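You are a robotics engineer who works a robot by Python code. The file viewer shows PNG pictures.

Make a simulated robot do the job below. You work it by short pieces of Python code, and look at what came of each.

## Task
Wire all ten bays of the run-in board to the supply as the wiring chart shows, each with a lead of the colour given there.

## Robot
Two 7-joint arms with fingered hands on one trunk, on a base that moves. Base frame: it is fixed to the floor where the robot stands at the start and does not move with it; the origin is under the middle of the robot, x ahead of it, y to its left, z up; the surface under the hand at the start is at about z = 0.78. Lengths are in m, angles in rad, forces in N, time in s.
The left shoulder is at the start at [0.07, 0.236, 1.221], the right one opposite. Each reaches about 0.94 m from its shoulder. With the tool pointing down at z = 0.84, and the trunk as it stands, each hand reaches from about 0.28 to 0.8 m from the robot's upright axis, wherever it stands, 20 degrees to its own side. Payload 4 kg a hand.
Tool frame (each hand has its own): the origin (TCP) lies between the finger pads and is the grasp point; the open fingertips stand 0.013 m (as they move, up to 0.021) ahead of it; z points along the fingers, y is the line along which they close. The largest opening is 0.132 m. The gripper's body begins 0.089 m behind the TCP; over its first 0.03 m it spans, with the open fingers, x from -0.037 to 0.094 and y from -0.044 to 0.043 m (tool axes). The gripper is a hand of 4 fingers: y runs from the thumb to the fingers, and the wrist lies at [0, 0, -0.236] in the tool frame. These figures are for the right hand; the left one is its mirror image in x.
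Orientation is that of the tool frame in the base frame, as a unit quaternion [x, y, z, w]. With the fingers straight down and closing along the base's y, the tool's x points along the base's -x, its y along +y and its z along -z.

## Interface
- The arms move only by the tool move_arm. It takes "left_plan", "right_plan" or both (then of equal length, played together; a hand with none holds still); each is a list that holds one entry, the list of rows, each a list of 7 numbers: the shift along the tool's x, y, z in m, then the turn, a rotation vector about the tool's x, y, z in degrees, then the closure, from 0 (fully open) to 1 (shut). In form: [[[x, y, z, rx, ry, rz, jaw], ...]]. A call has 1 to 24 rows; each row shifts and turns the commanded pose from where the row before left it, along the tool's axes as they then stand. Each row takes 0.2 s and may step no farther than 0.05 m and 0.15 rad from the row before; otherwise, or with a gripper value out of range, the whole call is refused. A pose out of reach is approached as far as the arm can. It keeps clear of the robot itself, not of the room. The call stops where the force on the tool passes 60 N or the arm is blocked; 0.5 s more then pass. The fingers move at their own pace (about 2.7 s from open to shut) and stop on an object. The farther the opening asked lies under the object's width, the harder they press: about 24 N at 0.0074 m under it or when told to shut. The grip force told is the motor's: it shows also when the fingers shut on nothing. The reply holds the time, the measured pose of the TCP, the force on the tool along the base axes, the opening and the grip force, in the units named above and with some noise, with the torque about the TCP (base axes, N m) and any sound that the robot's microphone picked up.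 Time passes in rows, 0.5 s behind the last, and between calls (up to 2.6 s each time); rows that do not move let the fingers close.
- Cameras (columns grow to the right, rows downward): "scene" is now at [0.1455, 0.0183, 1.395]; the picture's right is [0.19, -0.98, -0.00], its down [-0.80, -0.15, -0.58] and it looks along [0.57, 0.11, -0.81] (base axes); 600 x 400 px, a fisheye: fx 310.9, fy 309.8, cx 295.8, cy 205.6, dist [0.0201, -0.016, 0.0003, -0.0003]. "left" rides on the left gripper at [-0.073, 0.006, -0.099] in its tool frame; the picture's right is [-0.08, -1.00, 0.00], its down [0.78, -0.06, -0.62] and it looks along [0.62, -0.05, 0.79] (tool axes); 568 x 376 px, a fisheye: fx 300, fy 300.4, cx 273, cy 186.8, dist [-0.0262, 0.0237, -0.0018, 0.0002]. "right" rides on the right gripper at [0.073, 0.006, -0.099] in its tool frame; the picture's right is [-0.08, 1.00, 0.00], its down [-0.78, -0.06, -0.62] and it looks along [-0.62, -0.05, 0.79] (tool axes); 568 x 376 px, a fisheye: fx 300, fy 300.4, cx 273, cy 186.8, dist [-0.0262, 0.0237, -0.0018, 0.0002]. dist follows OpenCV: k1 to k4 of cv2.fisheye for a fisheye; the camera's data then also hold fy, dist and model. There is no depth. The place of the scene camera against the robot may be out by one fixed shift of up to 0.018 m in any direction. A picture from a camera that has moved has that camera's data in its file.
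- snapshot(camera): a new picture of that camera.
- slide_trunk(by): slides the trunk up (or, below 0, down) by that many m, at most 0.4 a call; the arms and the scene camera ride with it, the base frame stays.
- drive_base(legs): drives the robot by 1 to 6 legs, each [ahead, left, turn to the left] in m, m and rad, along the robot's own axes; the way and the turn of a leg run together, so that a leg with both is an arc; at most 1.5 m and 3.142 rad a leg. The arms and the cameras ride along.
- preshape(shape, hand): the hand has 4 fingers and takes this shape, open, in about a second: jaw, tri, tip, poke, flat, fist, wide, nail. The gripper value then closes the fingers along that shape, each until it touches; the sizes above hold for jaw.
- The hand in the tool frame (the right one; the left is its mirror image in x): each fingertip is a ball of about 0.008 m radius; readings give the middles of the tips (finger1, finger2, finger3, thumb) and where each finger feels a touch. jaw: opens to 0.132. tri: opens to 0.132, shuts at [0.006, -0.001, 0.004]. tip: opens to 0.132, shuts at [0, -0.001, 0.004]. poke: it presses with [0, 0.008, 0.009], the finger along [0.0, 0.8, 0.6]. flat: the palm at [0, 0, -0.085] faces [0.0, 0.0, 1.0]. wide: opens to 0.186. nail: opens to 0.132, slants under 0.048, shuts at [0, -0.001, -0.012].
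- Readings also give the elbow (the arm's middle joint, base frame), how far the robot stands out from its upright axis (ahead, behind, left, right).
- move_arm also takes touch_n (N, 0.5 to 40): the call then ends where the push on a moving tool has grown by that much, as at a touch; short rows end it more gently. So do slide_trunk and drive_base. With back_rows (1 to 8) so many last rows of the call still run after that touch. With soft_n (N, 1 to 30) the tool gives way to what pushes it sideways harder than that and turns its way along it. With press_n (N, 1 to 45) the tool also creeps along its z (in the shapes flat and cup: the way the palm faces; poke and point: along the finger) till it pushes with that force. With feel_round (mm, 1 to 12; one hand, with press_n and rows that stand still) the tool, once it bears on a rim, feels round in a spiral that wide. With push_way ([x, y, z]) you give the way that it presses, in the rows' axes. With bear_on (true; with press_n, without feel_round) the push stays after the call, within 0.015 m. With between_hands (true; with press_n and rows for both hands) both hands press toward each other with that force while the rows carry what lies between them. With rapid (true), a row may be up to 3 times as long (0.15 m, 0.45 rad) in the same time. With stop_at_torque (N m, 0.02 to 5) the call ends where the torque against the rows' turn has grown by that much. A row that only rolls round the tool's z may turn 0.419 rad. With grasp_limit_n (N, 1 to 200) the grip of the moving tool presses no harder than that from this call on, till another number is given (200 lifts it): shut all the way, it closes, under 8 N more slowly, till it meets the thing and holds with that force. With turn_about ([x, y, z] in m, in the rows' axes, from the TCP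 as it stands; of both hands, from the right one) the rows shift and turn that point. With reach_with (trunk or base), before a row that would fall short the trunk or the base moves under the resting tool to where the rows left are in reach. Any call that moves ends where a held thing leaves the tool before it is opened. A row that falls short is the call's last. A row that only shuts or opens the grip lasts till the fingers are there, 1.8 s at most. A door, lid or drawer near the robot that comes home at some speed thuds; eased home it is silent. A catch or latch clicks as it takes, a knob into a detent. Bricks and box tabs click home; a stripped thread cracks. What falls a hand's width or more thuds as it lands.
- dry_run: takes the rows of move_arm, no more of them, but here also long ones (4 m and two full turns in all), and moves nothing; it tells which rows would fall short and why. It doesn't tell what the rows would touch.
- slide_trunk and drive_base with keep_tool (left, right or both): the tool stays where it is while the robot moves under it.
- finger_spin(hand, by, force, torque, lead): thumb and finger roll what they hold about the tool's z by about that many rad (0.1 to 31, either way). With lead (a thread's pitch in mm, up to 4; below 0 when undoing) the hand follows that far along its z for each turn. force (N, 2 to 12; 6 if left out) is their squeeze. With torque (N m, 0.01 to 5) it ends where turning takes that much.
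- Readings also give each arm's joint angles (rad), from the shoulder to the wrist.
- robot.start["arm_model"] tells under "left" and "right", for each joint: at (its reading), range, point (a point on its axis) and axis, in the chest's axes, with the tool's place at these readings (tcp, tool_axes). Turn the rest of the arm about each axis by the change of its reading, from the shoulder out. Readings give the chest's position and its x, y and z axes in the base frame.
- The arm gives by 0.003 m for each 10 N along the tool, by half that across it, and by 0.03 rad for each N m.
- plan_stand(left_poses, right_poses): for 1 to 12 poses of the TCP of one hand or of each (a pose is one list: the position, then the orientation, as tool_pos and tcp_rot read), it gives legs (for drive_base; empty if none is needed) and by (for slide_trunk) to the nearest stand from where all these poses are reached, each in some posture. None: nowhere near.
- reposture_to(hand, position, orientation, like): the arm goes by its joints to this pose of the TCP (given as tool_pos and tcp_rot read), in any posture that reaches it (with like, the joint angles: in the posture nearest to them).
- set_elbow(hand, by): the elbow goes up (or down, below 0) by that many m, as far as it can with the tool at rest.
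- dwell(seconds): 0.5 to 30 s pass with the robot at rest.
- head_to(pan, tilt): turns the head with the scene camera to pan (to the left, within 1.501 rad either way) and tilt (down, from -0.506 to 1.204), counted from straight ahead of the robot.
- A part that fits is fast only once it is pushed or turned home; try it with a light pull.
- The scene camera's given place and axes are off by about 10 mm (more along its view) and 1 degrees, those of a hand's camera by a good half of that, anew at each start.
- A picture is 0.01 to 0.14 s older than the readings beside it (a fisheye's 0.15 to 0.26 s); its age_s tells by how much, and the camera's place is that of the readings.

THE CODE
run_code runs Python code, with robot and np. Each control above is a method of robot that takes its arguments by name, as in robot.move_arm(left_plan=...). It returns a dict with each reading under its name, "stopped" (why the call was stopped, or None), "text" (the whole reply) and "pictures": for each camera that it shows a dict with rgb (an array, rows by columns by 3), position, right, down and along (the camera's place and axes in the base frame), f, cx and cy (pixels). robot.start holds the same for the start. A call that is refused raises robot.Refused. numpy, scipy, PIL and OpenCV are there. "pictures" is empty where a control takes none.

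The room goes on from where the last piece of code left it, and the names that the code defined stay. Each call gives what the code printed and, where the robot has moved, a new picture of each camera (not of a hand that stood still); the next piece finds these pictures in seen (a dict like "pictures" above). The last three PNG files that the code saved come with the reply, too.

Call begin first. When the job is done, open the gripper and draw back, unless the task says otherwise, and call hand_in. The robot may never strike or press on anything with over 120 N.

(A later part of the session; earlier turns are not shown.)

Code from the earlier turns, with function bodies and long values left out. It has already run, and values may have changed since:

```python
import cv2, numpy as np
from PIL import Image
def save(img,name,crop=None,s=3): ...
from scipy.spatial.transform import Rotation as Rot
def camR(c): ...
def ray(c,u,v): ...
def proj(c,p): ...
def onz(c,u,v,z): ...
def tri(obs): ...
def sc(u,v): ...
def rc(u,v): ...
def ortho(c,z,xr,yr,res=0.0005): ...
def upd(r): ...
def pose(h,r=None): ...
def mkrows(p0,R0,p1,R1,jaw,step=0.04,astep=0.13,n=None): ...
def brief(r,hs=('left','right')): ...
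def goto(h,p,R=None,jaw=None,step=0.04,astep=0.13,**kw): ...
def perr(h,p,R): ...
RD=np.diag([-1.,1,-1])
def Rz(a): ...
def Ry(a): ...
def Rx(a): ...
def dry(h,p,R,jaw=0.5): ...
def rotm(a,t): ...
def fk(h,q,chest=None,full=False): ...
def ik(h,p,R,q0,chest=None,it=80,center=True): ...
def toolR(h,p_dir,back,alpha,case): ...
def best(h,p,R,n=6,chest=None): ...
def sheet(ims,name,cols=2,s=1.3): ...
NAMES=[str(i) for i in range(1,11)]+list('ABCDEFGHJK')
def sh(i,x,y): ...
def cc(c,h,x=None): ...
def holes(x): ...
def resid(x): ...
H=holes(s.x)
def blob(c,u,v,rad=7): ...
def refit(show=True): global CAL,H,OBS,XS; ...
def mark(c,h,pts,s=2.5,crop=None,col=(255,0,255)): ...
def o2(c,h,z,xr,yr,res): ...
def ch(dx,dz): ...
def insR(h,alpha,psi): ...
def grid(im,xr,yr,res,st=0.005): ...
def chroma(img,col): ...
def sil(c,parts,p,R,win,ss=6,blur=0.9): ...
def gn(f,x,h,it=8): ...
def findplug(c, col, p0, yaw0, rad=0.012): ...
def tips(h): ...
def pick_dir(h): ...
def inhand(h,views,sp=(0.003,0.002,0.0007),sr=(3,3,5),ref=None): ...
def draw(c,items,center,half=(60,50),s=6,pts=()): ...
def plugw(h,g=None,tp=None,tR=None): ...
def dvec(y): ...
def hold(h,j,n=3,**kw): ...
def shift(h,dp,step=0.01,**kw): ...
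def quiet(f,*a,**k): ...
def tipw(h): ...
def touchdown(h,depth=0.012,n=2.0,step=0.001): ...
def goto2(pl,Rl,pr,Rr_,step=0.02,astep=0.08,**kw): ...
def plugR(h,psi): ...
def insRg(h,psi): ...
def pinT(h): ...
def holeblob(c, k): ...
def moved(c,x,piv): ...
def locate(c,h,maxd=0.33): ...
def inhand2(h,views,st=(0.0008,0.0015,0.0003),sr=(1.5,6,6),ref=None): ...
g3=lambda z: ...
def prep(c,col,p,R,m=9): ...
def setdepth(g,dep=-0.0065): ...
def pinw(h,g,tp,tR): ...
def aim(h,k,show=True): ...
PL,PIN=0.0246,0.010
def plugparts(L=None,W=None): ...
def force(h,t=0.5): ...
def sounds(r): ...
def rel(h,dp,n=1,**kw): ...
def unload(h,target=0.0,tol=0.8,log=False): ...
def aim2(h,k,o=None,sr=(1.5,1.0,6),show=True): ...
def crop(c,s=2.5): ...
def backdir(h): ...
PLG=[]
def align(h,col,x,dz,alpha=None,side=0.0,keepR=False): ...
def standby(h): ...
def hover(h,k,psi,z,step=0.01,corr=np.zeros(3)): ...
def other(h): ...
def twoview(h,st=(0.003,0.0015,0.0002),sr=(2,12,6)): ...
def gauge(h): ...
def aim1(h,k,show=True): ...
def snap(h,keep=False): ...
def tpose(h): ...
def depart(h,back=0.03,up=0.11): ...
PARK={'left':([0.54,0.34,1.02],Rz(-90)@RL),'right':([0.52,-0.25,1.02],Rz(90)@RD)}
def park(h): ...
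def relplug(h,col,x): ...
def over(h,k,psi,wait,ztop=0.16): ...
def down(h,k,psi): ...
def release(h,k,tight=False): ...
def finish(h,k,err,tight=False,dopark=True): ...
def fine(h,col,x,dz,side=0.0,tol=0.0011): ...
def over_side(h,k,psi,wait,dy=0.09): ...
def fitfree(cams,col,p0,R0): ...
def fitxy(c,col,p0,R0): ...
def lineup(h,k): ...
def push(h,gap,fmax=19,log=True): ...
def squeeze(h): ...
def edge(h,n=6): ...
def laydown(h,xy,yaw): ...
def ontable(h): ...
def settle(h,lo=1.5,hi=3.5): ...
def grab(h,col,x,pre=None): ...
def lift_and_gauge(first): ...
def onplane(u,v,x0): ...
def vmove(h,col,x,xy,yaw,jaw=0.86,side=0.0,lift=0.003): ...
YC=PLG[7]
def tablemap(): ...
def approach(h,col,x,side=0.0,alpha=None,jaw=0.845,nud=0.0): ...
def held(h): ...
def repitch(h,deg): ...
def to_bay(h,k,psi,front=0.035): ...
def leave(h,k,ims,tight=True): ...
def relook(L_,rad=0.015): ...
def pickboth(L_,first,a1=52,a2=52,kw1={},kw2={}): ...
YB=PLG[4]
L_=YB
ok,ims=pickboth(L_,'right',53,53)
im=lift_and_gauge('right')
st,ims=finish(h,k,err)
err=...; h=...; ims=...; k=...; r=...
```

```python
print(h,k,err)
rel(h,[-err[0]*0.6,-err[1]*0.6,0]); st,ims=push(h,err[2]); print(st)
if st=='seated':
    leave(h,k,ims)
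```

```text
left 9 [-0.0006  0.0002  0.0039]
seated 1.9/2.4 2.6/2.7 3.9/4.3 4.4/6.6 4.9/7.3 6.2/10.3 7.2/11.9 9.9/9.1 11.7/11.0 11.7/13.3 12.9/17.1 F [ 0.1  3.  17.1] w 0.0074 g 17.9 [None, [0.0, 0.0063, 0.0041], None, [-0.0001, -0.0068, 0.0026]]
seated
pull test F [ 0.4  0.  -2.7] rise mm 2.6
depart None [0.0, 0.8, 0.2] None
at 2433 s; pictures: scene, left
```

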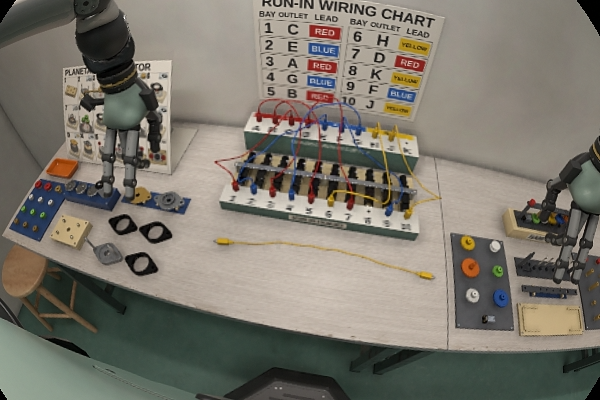

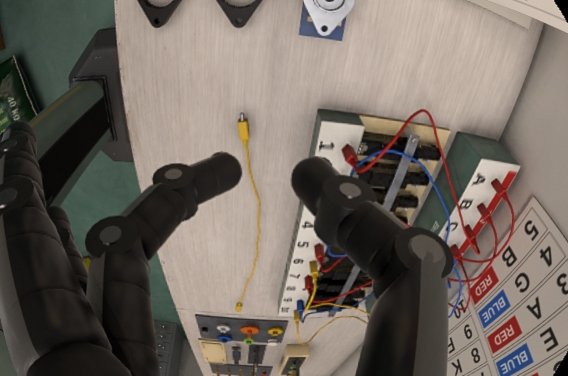

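```python
L_=YC
r=goto('right',[0.52,-0.25,1.02],pose('right')[1]); print(r['stopped'])
relook(L_)
```

```text
None
left [ 0.5149  0.2288 99.1935] 0.18
right [  0.5134  -0.2128 -96.8273] 0.08
at 2441 s; pictures: scene, right
```

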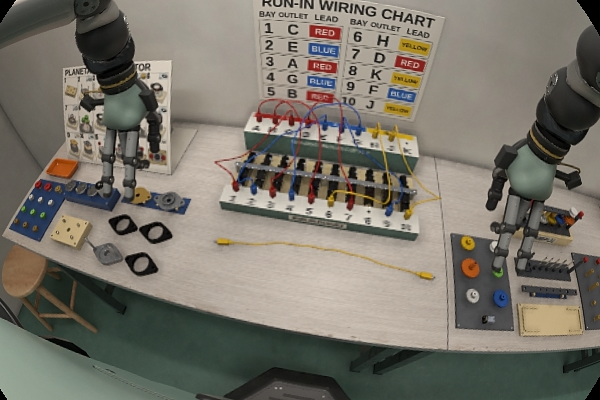

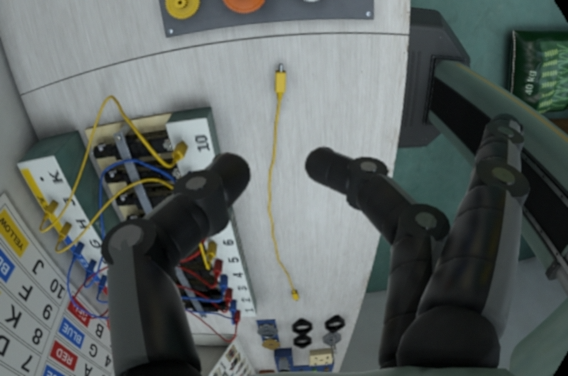

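```python
ok,ims=pickboth(L_,'right',53,53); print(ok)
save(np.hstack(ims),'pick.png') if ims else None
```

```text
touch True [0.3, -0.7, 0.3] [None, None, None, [-0.0058, -0.0219, 0.0148]] tips z [0.818  0.7907 0.7901 0.7912]
2nd [-0.15  0.36  3.27] True [None, None, None, [-0.0066, -0.0204, 0.0155]] pinch z 0.7915
plug rel. to pinch mm [ 2.6 -1.4 -5.6] fit 0.07
closed w 0.0059 g 5.9 F [0.52, 0.29, 4.43] [None, [0.0007, 0.0045, 0.0052], [-0.028, 0.0959, -0.0013], [-0.0004, -0.0087, 0.0065]]
squeeze 17 w 0.0053 g 8.0 [None, [-0.0002, 0.0061, 0.0056], None, [0.0004, -0.0065, 0.0041]]
inhand [ 0.3 -1.   0.  -0.  -0.1  0.6] 0.08 edge [-0.9 -0.   4.3  3. ]
touch True [-0.2, 0.5, 2.1] [None, None, None, [0.0066, -0.0214, 0.0143]] tips z [0.8182 0.791  0.7895 0.7923]
2nd [-0.31  0.03  2.06] True [None, None, None, [0.0052, -0.0199, 0.0141]] pinch z 0.7925
plug rel. to pinch mm [ 3.5 -0.3 -6.6] fit 0.1
closed w 0.0061 g 5.5 F [0.22, -0.08, 2.34] [None, [0.0002, 0.0063, 0.0052], [0.0271, 0.0943, 0.0001], [0.0011, -0.007, 0.0049]]
squeeze 21 w 0.0062 g 8.7 [None, [-0.0002, 0.0058, 0.0055], None, [0.0005, -0.0061, 0.0038]]
inhand [-0.   0.3  0.1 -0.  -0.1 -1. ] 0.12 edge [-0.8  0.2  3.9  3.2]
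True
at 2523 s; pictures: scene, right, left
```

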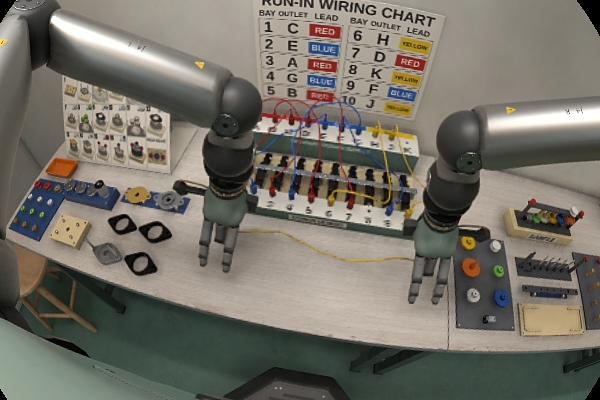

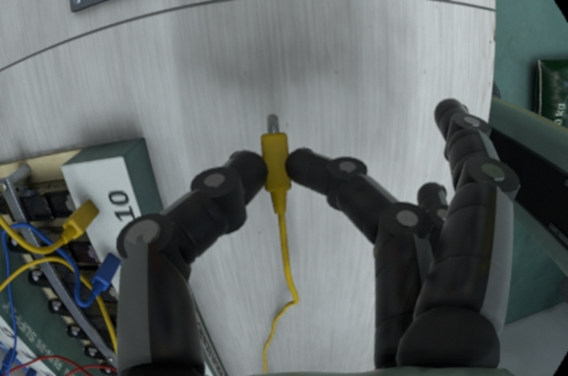

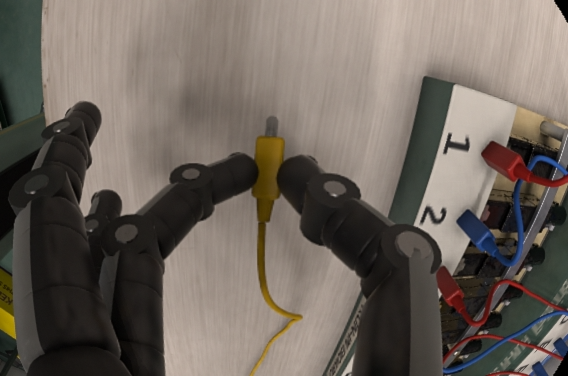

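```python
im=lift_and_gauge('right')
if im is not None:
    save(im,'gauge.png')
    print(held('left'),held('right'))
```

```text
left twoview [-0.4  0.   0.  -0.2  0.4 -0.2  0.4  0.9] fit 0.18
right twoview [-0.1 -0.3  0.   3.1 -0.8  1.5  0.7  1.7] fit 0.21
True True
at 2539 s; pictures: scene, right, left
```

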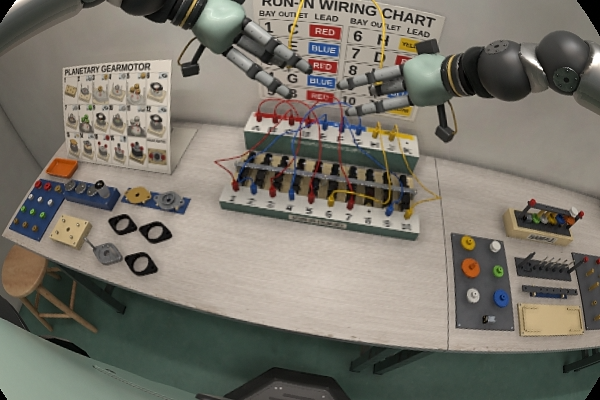

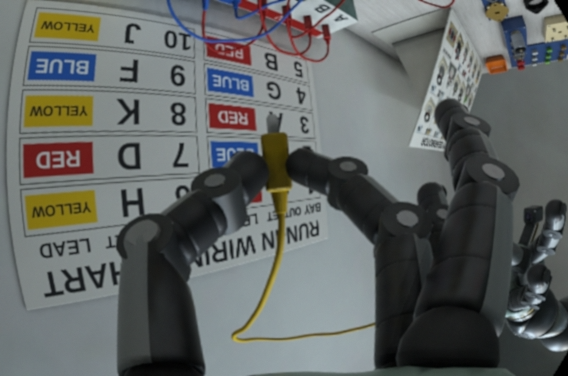

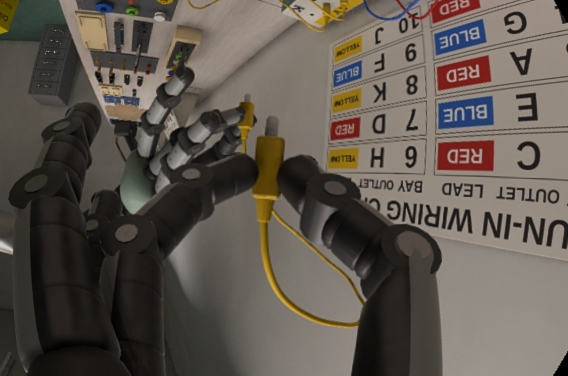

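```python
h='right';k=NAMES.index('K'); r=over(h,k,42,[0.68,0.0,1.10],0.19); print(r['stopped']); err,ims=lineup(h,k); print(err)
```

```text
down [-0.3, -0.6, 0.0] [None, [0.0, 0.0056, 0.0053], None, [0.0006, -0.0062, 0.004]] True
None
pin-hole [-0.8  1.6 17.6] axis [ 0.01 -0.01 -1.  ] dx [-0.2  0.1  0.  -0.   0.   0.5] fit 0.27 corr [0. 0. 0.]  F [0.12, -0.02, -0.37]
pin-hole [ 1.4 -0.2  2.5] axis [ 0. -0. -1.] dx [-0.1  0.1  0.   0.  -0.   0.1] fit 0.12 corr [ 0.6 -1.2 -1. ] K F [0.01, 0.2, -0.03]
pin-hole [0.2 0.1 3.3] axis [-0. -0. -1.] dx [-0.1  0.2  0.   0.  -0.  -0. ] fit 0.1 corr [ 1.2 -1.1  0.2] K F [0.02, 0.3, 0.01]
[0.0002 0.0001 0.0033]
at 2561 s; pictures: scene, right, left
```

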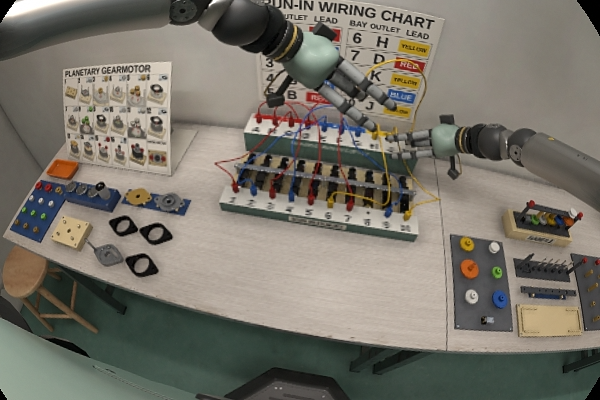

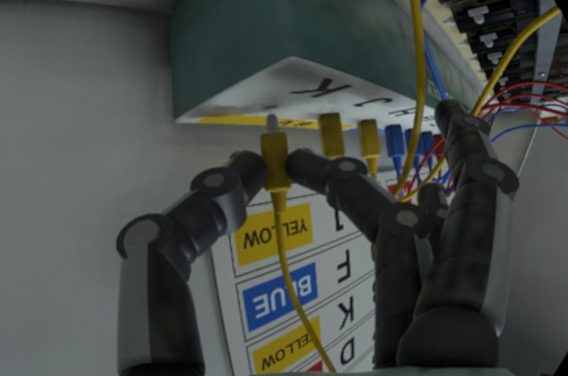

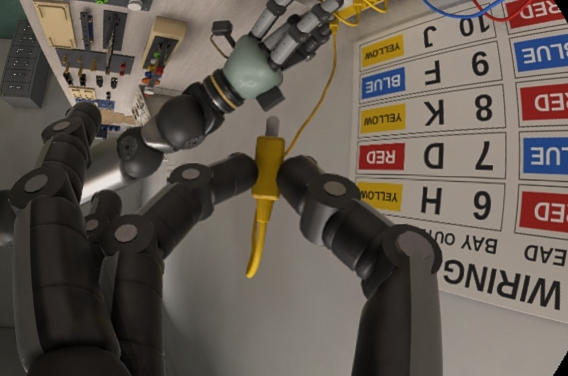

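```python
st,ims=finish(h,k,err); print(st)
save(np.hstack([cv2.resize(i,(int(i.shape[1]*400/i.shape[0]),400)) for i in ims]),'fin.png') if ims else None
```

```text
seated 0.1/0.9 0.1/2.5 2.3/4.2 3.7/5.1 3.3/7.3 4.9/8.8 4.7/10.3 6.7/11.2 8.7/9.5 10.4/12.1 10.3/13.7 10.6/15.5 F [-4.  -1.5 15.5] w 0.0072 g 18.1 [None, [-0.0007, 0.006, 0.0049], None, [-0.0001, -0.0066, 0.0034]]
pull test F [-0.  -0.2 -1.2] rise mm 2.8
depart None [-0.8, 0.5, 0.6] None
seated
at 2605 s; pictures: scene, right
```

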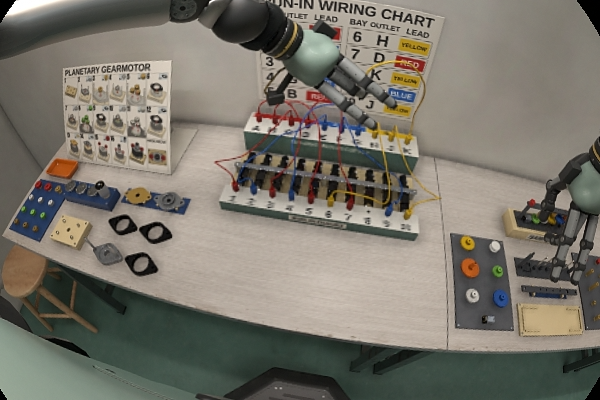

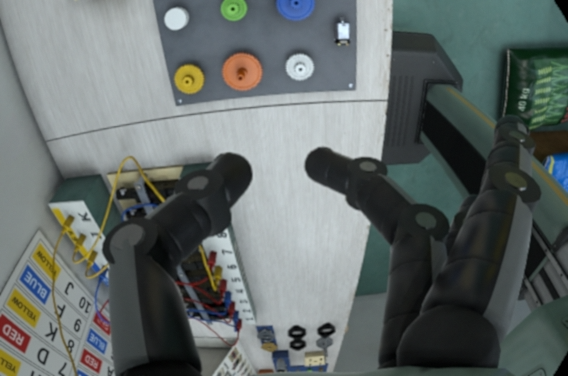

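```python
h='left';k=7; print(held(h)); r=to_bay(h,k,71,0.06); print(r['stopped'])
if not r['stopped']:
    err,ims=lineup(h,k); print(err)
```

```text
True
down [0.6, 0.6, -0.2] [None, [-0.0001, 0.0048, 0.0042], None, [0.0001, -0.0053, 0.0043]] True
None
pin-hole [ 0.4 -1.9 14.3] axis [ 0.01  0.   -1.  ] dx [-0.1 -0.1  0.   0.   0.  -0.6] fit 0.14 corr [ 0.6  0.3 -0.2] 8 F [-0.2, 0.0, -0.26]
pin-hole [-0.9  0.5  5.4] axis [ 0.01  0.   -1.  ] dx [-0.3 -0.1  0.  -0.   0.  -0.7] fit 0.13 corr [-0.8 -0.1 -0.9] 8 F [-0.33, -0.14, -0.2]
[-0.0009  0.0005  0.0054]
at 2624 s; pictures: scene, left
```

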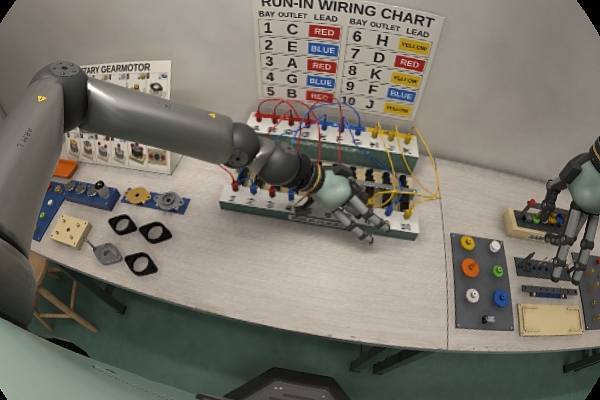

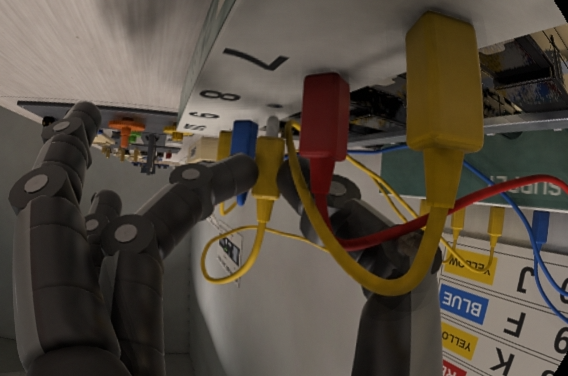

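```python
rel(h,[-err[0]*0.7,-err[1]*0.7,0])
c=snap('left'); im=c['rgb'] if isinstance(c,dict) else c
sub=im[70:260,190:400]
save(cv2.resize(np.clip(sub.astype(float)*1.6,0,255).astype(np.uint8),None,fx=4,fy=4,interpolation=cv2.INTER_CUBIC),'z8.png')
```

```text
at 2628 s; pictures: scene
```

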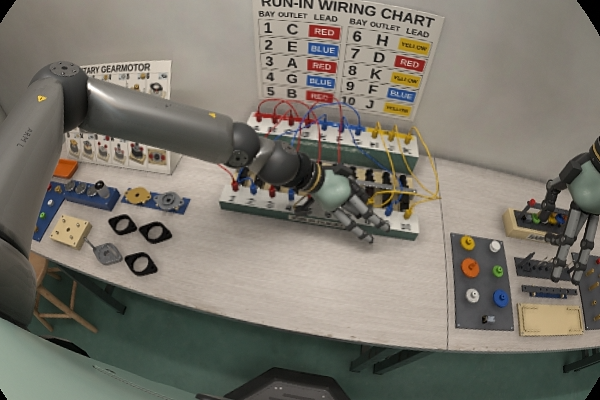

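```python
from PIL import Image
Image.fromarray(cv2.resize(np.clip(sub.astype(float)*1.6,0,255).astype(np.uint8),None,fx=4,fy=4,interpolation=cv2.INTER_CUBIC)).save('z8b.png')
import os; print(os.getcwd())
```

```text
/workdir/runs/start0
at 2628 s; pictures: z8b.png
```

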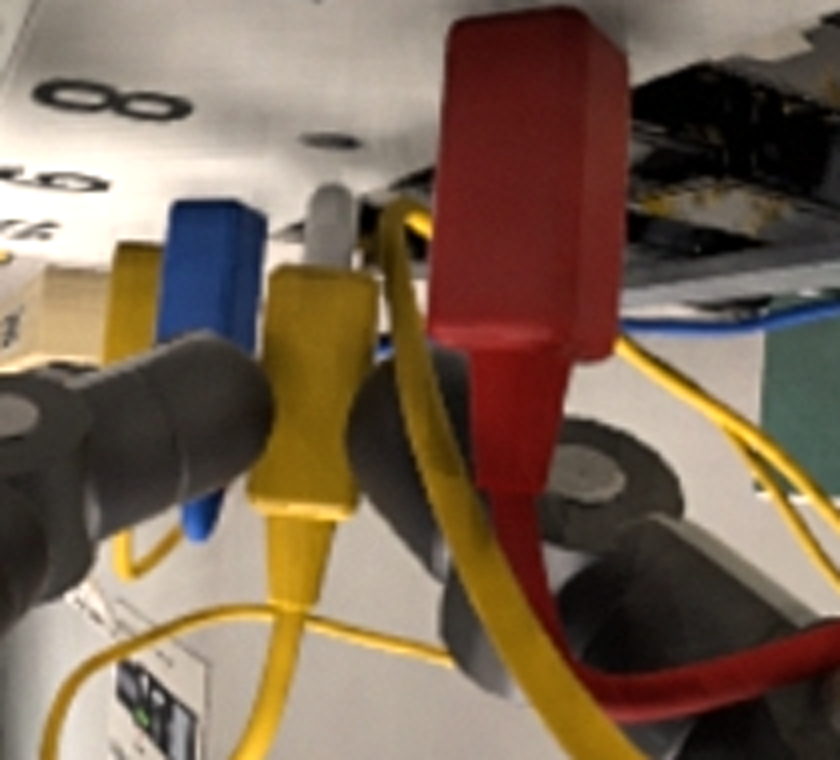

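```python
err,im1=aim1(h,k)
rel(h,[-err[0]*0.7,-err[1]*0.7,0.001-err[2]],2)
err,im2=aim1(h,k)
c=snap('left'); im=c['rgb']
save(np.clip(im[70:260,190:400].astype(float)*1.6,0,255).astype(np.uint8),'z8c.png',s=4)
```

```text
pin-hole [-0.4  1.3  5.8] axis [ 0.01  0.   -1.  ] dx [-0.3 -0.1  0.  -0.   0.  -0.6] fit 0.13 corr [-1.7 -0.2 -0.7] 8 F [-0.21, -0.12, 0.1]
pin-hole [ 0.8 -0.1  0.4] axis [ 0.01  0.01 -1.  ] dx [-0.5 -0.1  0.  -0.   0.  -0.8] fit 0.13 corr [0. 0. 0.]  F [0.28, 0.05, -0.39]
at 2638 s; pictures: scene, left, z8c.png
```

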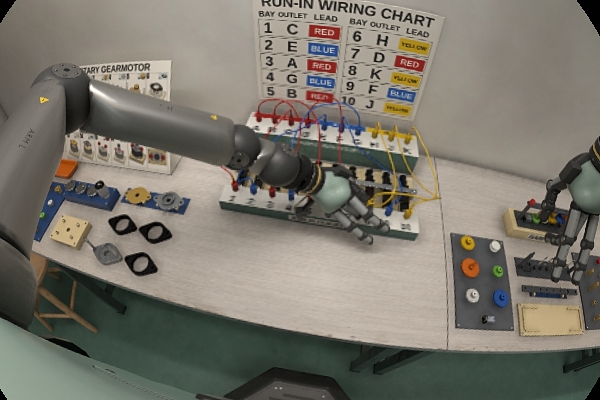

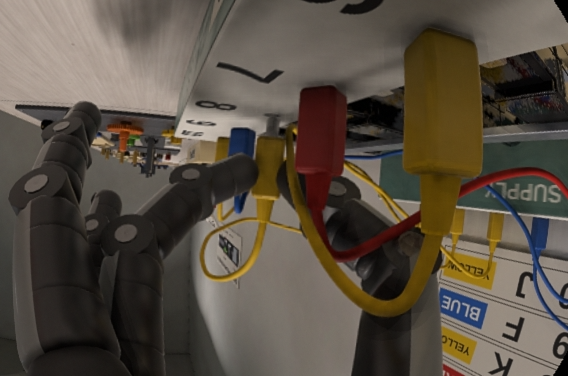

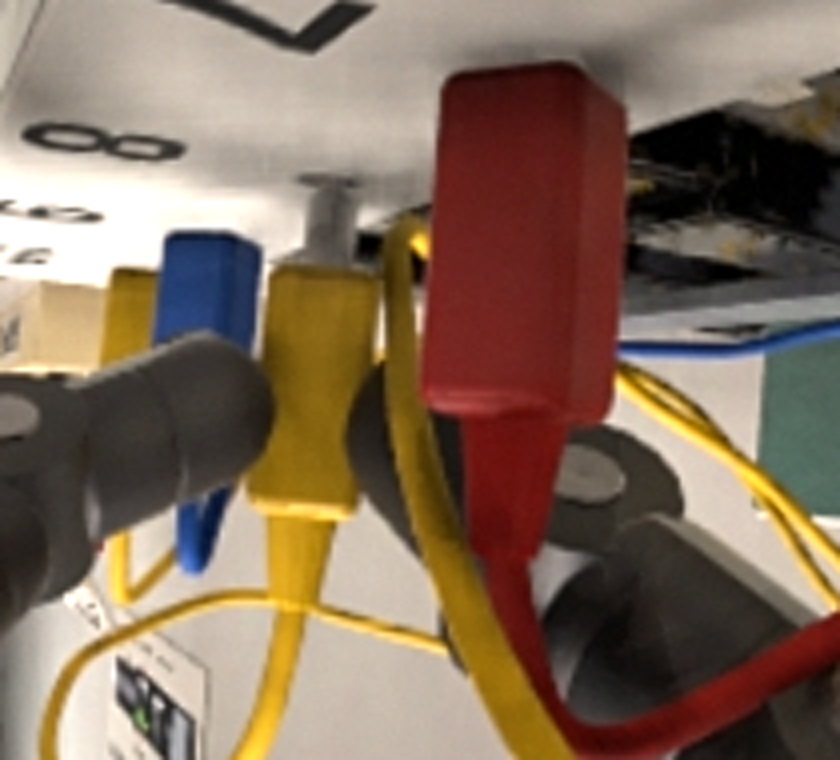

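```python
rel(h,[-0.0004,0,0])
st,ims=push(h,err[2]); print(st)
c=snap('left'); im=c['rgb']
save(np.clip(im[70:260,190:400].astype(float)*1.6,0,255).astype(np.uint8),'z8d.png',s=4)
```

```text
seated -0.6/0.2 1.4/1.7 2.8/2.9 4.4/4.6 5.5/7.3 6.5/8.9 7.6/10.8 6.1/12.9 6.9/15.1 11.0/12.9 11.1/15.0 F [-1.8  1.6 15. ] w 0.0077 g 18.3 [None, [-0.0002, 0.0074, 0.0045], None, [0.0, -0.006, 0.003]]
seated
at 2659 s; pictures: scene, left, z8d.png
```

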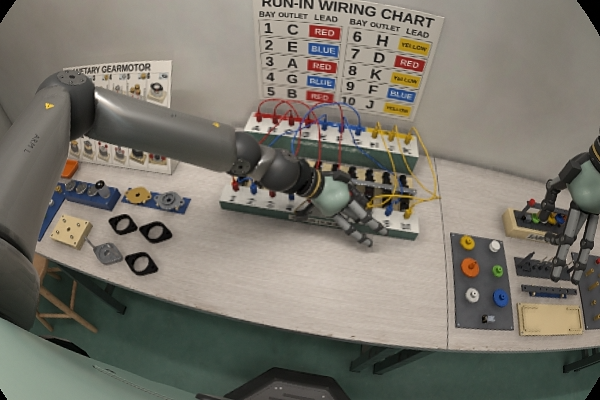

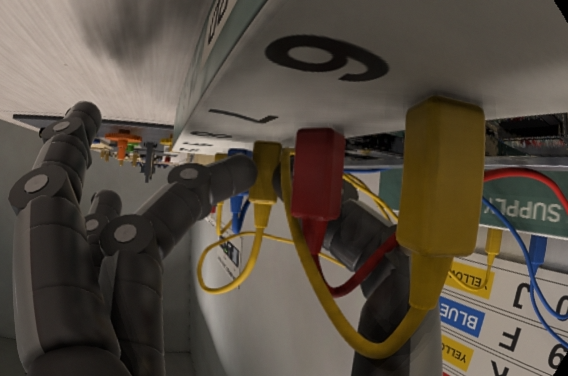

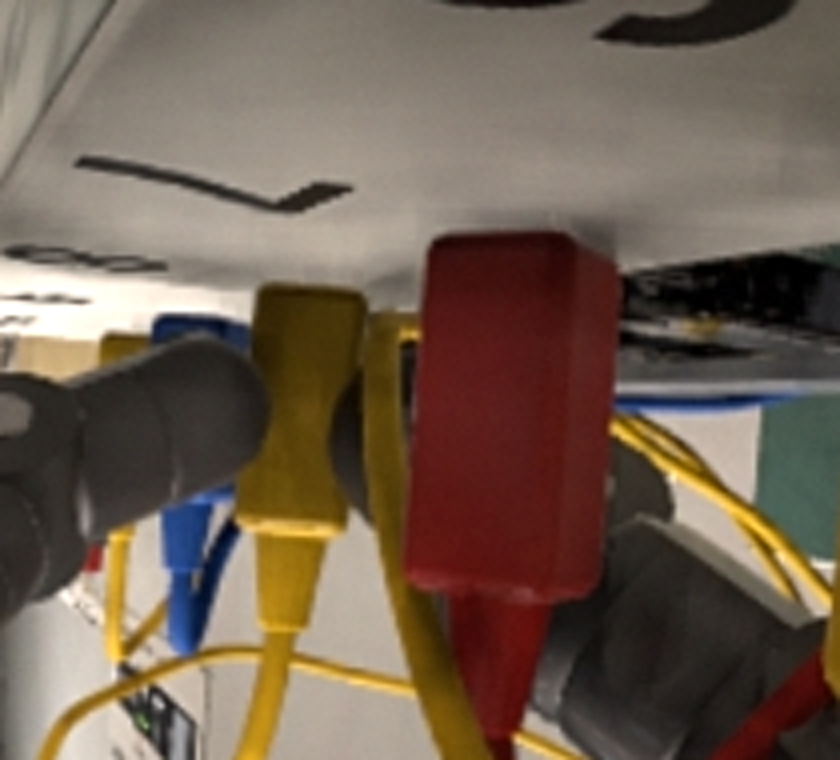

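```python
r=leave(h,k,ims); print(r['stopped'])
```

```text
pull test F [ 0.7 -0.5 -1.6] rise mm 2.0
depart None [0.5, 0.2, 0.4] None
None
at 2679 s; pictures: scene, left
```

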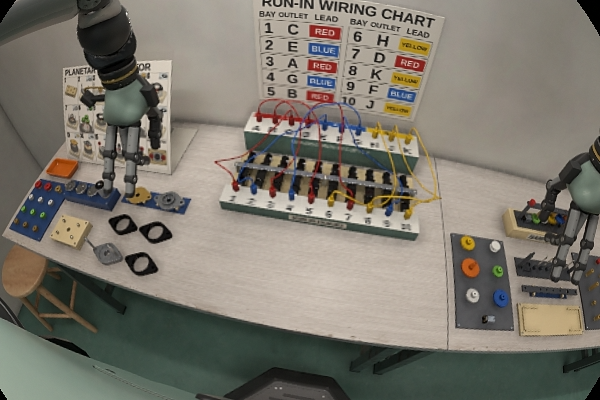

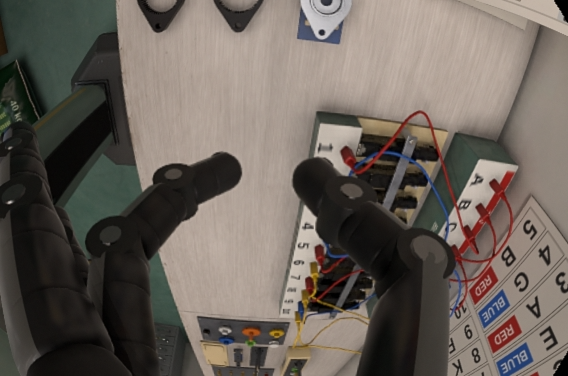

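```python
print(PL, pose('right'), H.round(4))
```

```text
0.0246 (array([ 0.5028, -0.349 ,  1.0411]), array([[ 0.    , -1.    ,  0.0028],
       [-1.    ,  0.    ,  0.0057],
       [-0.0057, -0.0028, -1.    ]])) [[ 0.6391  0.2363  0.8159]
 [ 0.639   0.1923  0.8159]
 [ 0.6388  0.1483  0.8159]
 [ 0.6387  0.1043  0.8159]
 [ 0.6385  0.0603  0.8159]
 [ 0.6383  0.0163  0.8159]
 [ 0.6382 -0.0277  0.8159]
 [ 0.638  -0.0717  0.8159]
 [ 0.6379 -0.1157  0.8159]
 [ 0.6377 -0.1597  0.8159]
 [ 0.8532  0.236   0.8515]
 [ 0.8533  0.192   0.8515]
 [ 0.8533  0.148   0.8515]
 [ 0.8534  0.104   0.8515]
 [ 0.8535  0.06    0.8515]
 [ 0.8536  0.016   0.8515]
 [ 0.8537 -0.028   0.8515]
 [ 0.8537 -0.072   0.8515]
 [ 0.8538 -0.116   0.8515]
 [ 0.8539 -0.16    0.8515]]
at 2679 s; pictures: none, as the robot has not moved
```

```python
def lookR(pitch,yaw=0):
    a=np.radians(pitch)
    z=np.array([np.cos(a),0,-np.sin(a)]);x=np.array([-np.sin(a),0,-np.cos(a)]);y=np.cross(z,x)
    return Rot.from_euler('z',yaw,degrees=True).as_matrix()@np.c_[x,y,z]
def dry(h,way):
    p0,R0=pose(h);rows=[]
    for p,R in way:
        d=R0.T@(np.array(p)-p0);rv=np.degrees(Rot.from_matrix(R0.T@R).as_rotvec())
        rows.append([*map(float,d),*map(float,rv),0.0]);p0,R0=np.array(p,float),R
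    return robot.dry_run(**{h+'_plan':[rows]})['text']
print(dry('right',[([0.48,-0.15,0.97],lookR(60)),([0.53,-0.12,0.85],lookR(60)),([0.53,0.0,0.85],lookR(60)),([0.53,0.10,0.85],lookR(60)),([0.53,0.18,0.85],lookR(60,10))]))
```

```text
right hand would fall short: row 1, 2 (row 1: joint 4 at its end (1 is at the shoulder); short by 0.089 m and 0.681 rad; another posture of the arm reaches the last pose; with reach_with the robot looks for a place from which the rows are in reach)
right fingertips at the last pose, as now bent (base frame): [[0.485, 0.274, 0.845], [0.527, 0.197, 0.842], [0.526, 0.28, 0.865], [0.533, 0.158, 0.844]]
at 2679 s; pictures: scene
```

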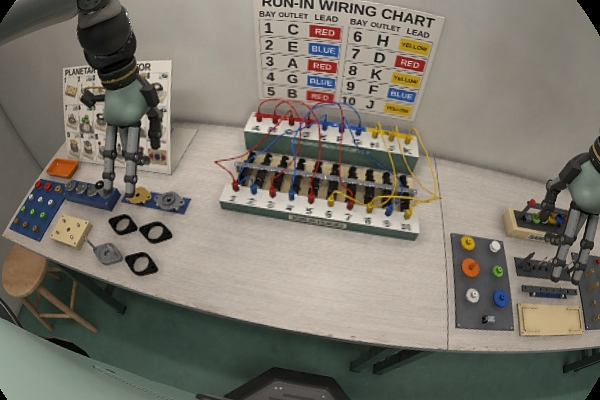

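```python
def lookRh(h,pitch,yaw):
    R=lookR(pitch,yaw)
    return R if h=='right' else R@np.diag([-1,-1,1])
for yaw in (35,50):
  for pit in (62,70):
    print(yaw,pit,dry('right',[([0.52,-0.25,0.97],lookR(pit,yaw)),([0.53,-0.20,0.86],lookR(pit,yaw)),([0.53,-0.08,0.86],lookR(pit,yaw))])[:200])
    print(yaw,pit,dry('left',[([0.52,0.30,0.97],lookRh('left',pit,-yaw)),([0.53,0.27,0.86],lookRh('left',pit,-yaw)),([0.53,0.15,0.86],lookRh('left',pit,-yaw))])[:200])
```

```text
35 62 every row is in reach
right fingertips at the last pose, as now bent (base frame): [[0.448, -0.013, 0.858], [0.519, -0.065, 0.853], [0.484, 0.01, 0.876], [0.541, -0.098, 0.855]]
35 62 every row is in reach
left fingertips at the last pose, as now bent (base frame): [[0.45, 0.082, 0.858], [0.522, 0.135, 0.855], [0.483, 0.058, 0.88], [0.543, 0.167, 0.857]]
35 70 every row is in reach
right fingertips at the last pose, as now bent (base frame): [[0.448, -0.013, 0.861], [0.519, -0.065, 0.853], [0.486, 0.011, 0.874], [0.541, -0.098, 0.855]]
35 70 every row is in reach
left fingertips at the last pose, as now bent (base frame): [[0.45, 0.081, 0.862], [0.521, 0.135, 0.854], [0.485, 0.057, 0.878], [0.542, 0.167, 0.856]]
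50 62 every row is in reach
right fingertips at the last pose, as now bent (base frame): [[0.433, -0.036, 0.858], [0.515, -0.068, 0.853], [0.462, -0.005, 0.876], [0.545, -0.094, 0.855]]
50 62 every row is in reach
left fingertips at the last pose, as now bent (base frame): [[0.434, 0.105, 0.858], [0.518, 0.138, 0.854], [0.46, 0.073, 0.88], [0.546, 0.163, 0.856]]
50 70 every row is in reach
right fingertips at the last pose, as now bent (base frame): [[0.433, -0.036, 0.861], [0.515, -0.068, 0.853], [0.463, -0.003, 0.874], [0.545, -0.094, 0.855]]
50 70 every row is in reach
left fingertips at the last pose, as now bent (base frame): [[0.434, 0.104, 0.862], [0.517, 0.138, 0.854], [0.462, 0.071, 0.878], [0.546, 0.163, 0.856]]
at 2679 s; pictures: scene
```

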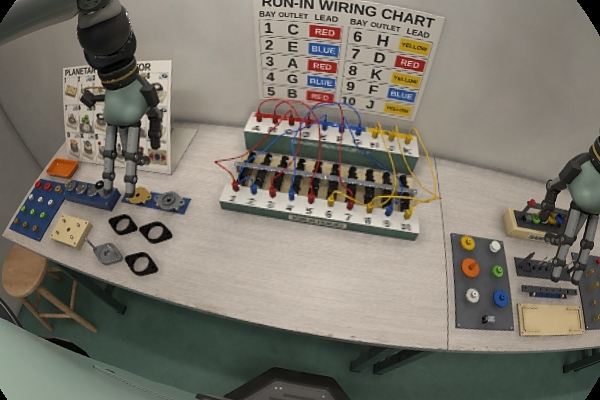

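```python
V=[]
h='right';R=lookR(62,35)
r=goto(h,[0.52,-0.25,0.97],R,jaw=0.35,step=0.03,astep=0.1)
for y in (-0.20,-0.09):
    if r['stopped']: break
    r=goto(h,[0.535,y,0.86],R,step=0.015,touch_n=4)
    c=snap(h);V.append((h,c))
def bright(im,g=0.75): return (255*(im/255.)**g).astype(np.uint8)
for i,(hh,c) in enumerate(V): save(bright(c['rgb']),'insp%d.png'%i,s=2.5)
```

```text
at 2699 s; pictures: scene, right, insp0.png, insp1.png
```

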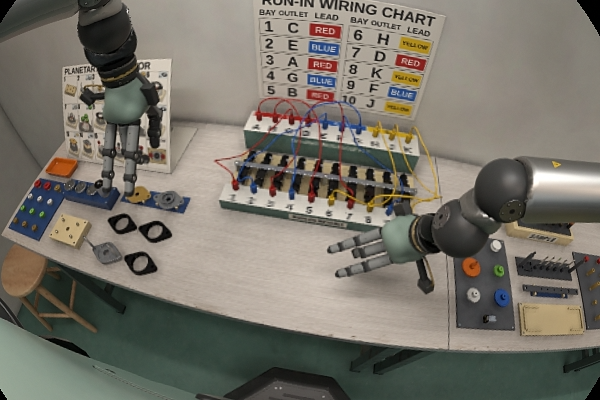

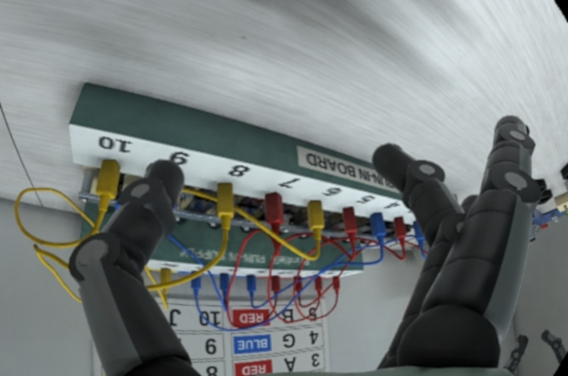

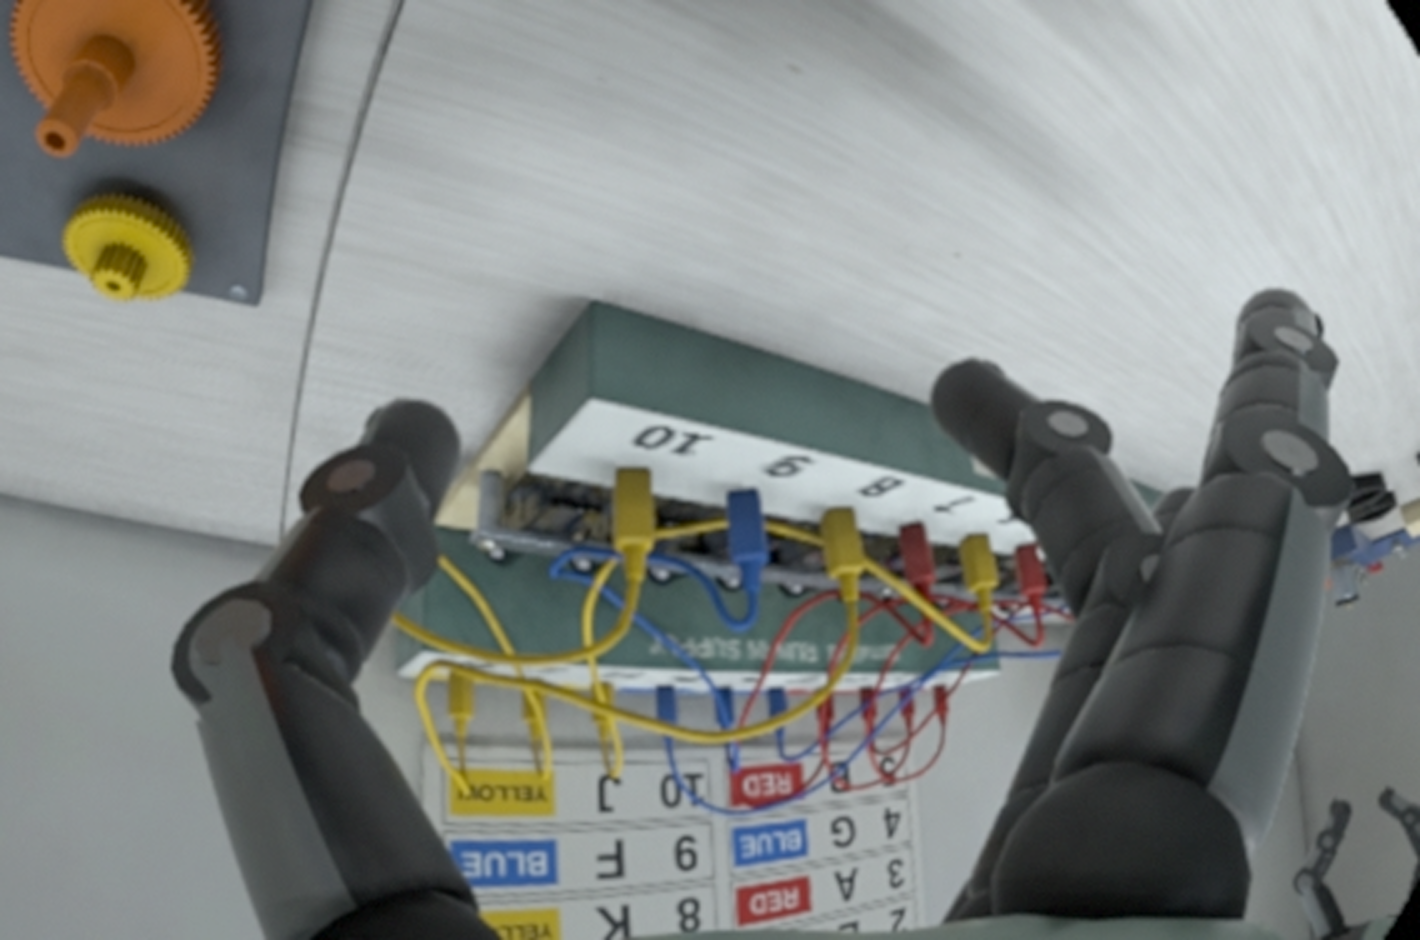

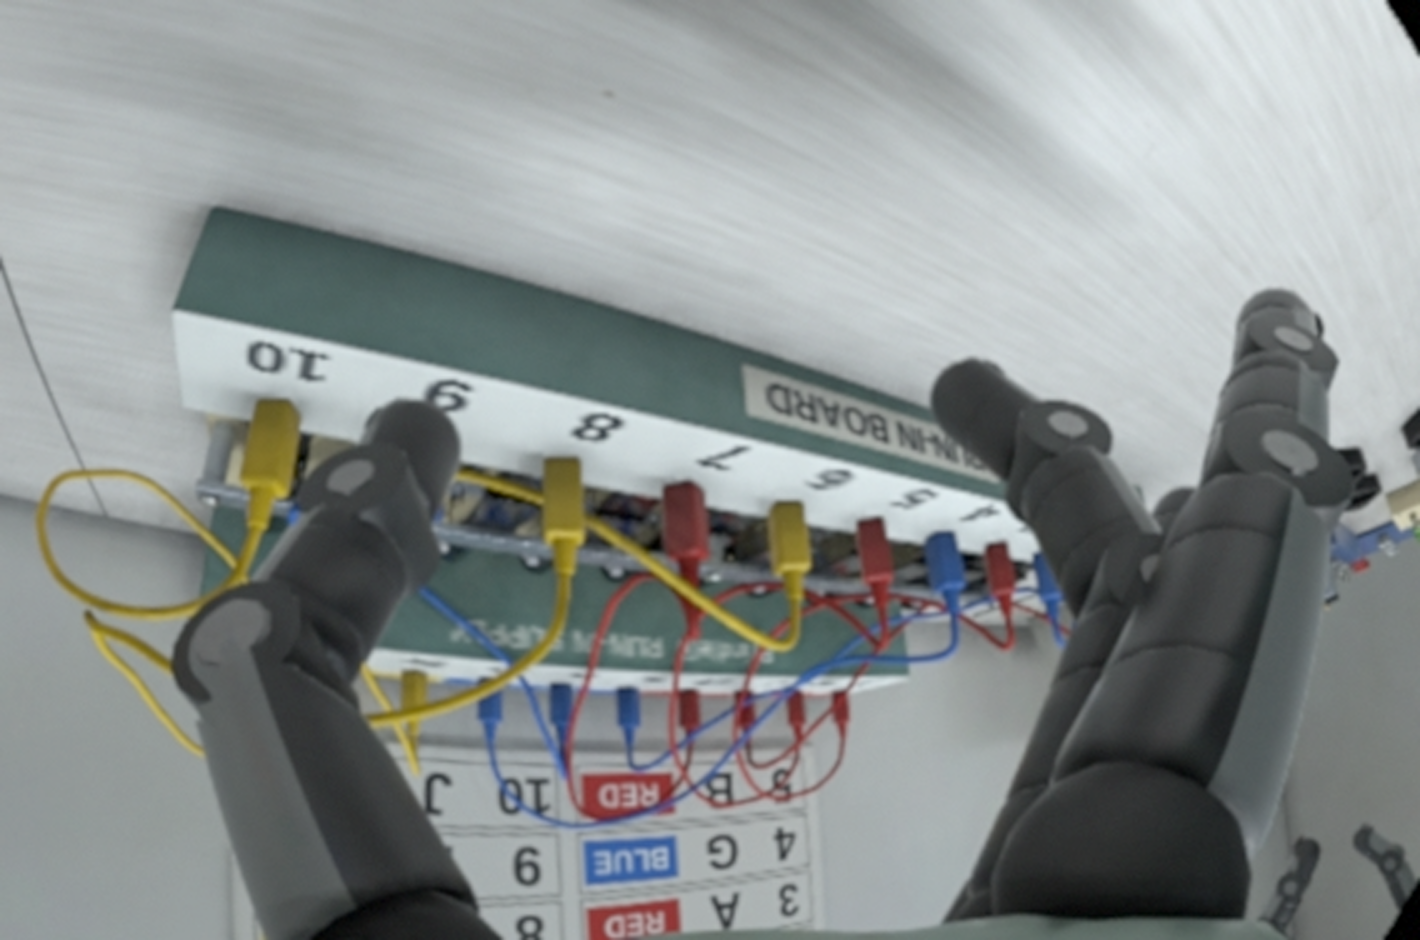

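```python
r=goto('right',[0.52,-0.25,0.98],R,step=0.02,touch_n=5); r=goto('right',*PARK['right'],step=0.03,astep=0.1)
h='left';R=lookRh('left',62,-35)
r=goto(h,[0.52,0.30,0.98],R,jaw=0.35,step=0.03,astep=0.1)
for y in (0.27,0.16):
    if r['stopped']: break
    r=goto(h,[0.535,y,0.865],R,step=0.015,touch_n=4)
    c=snap(h);V.append((h,c))
for i,(hh,c) in enumerate(V[2:]): save(np.ascontiguousarray(bright(c['rgb'])[::-1,::-1]),'inspL%d.png'%i,s=2.5)
```

```text
at 2729 s; pictures: scene, right, left, inspL0.png, inspL1.png
```

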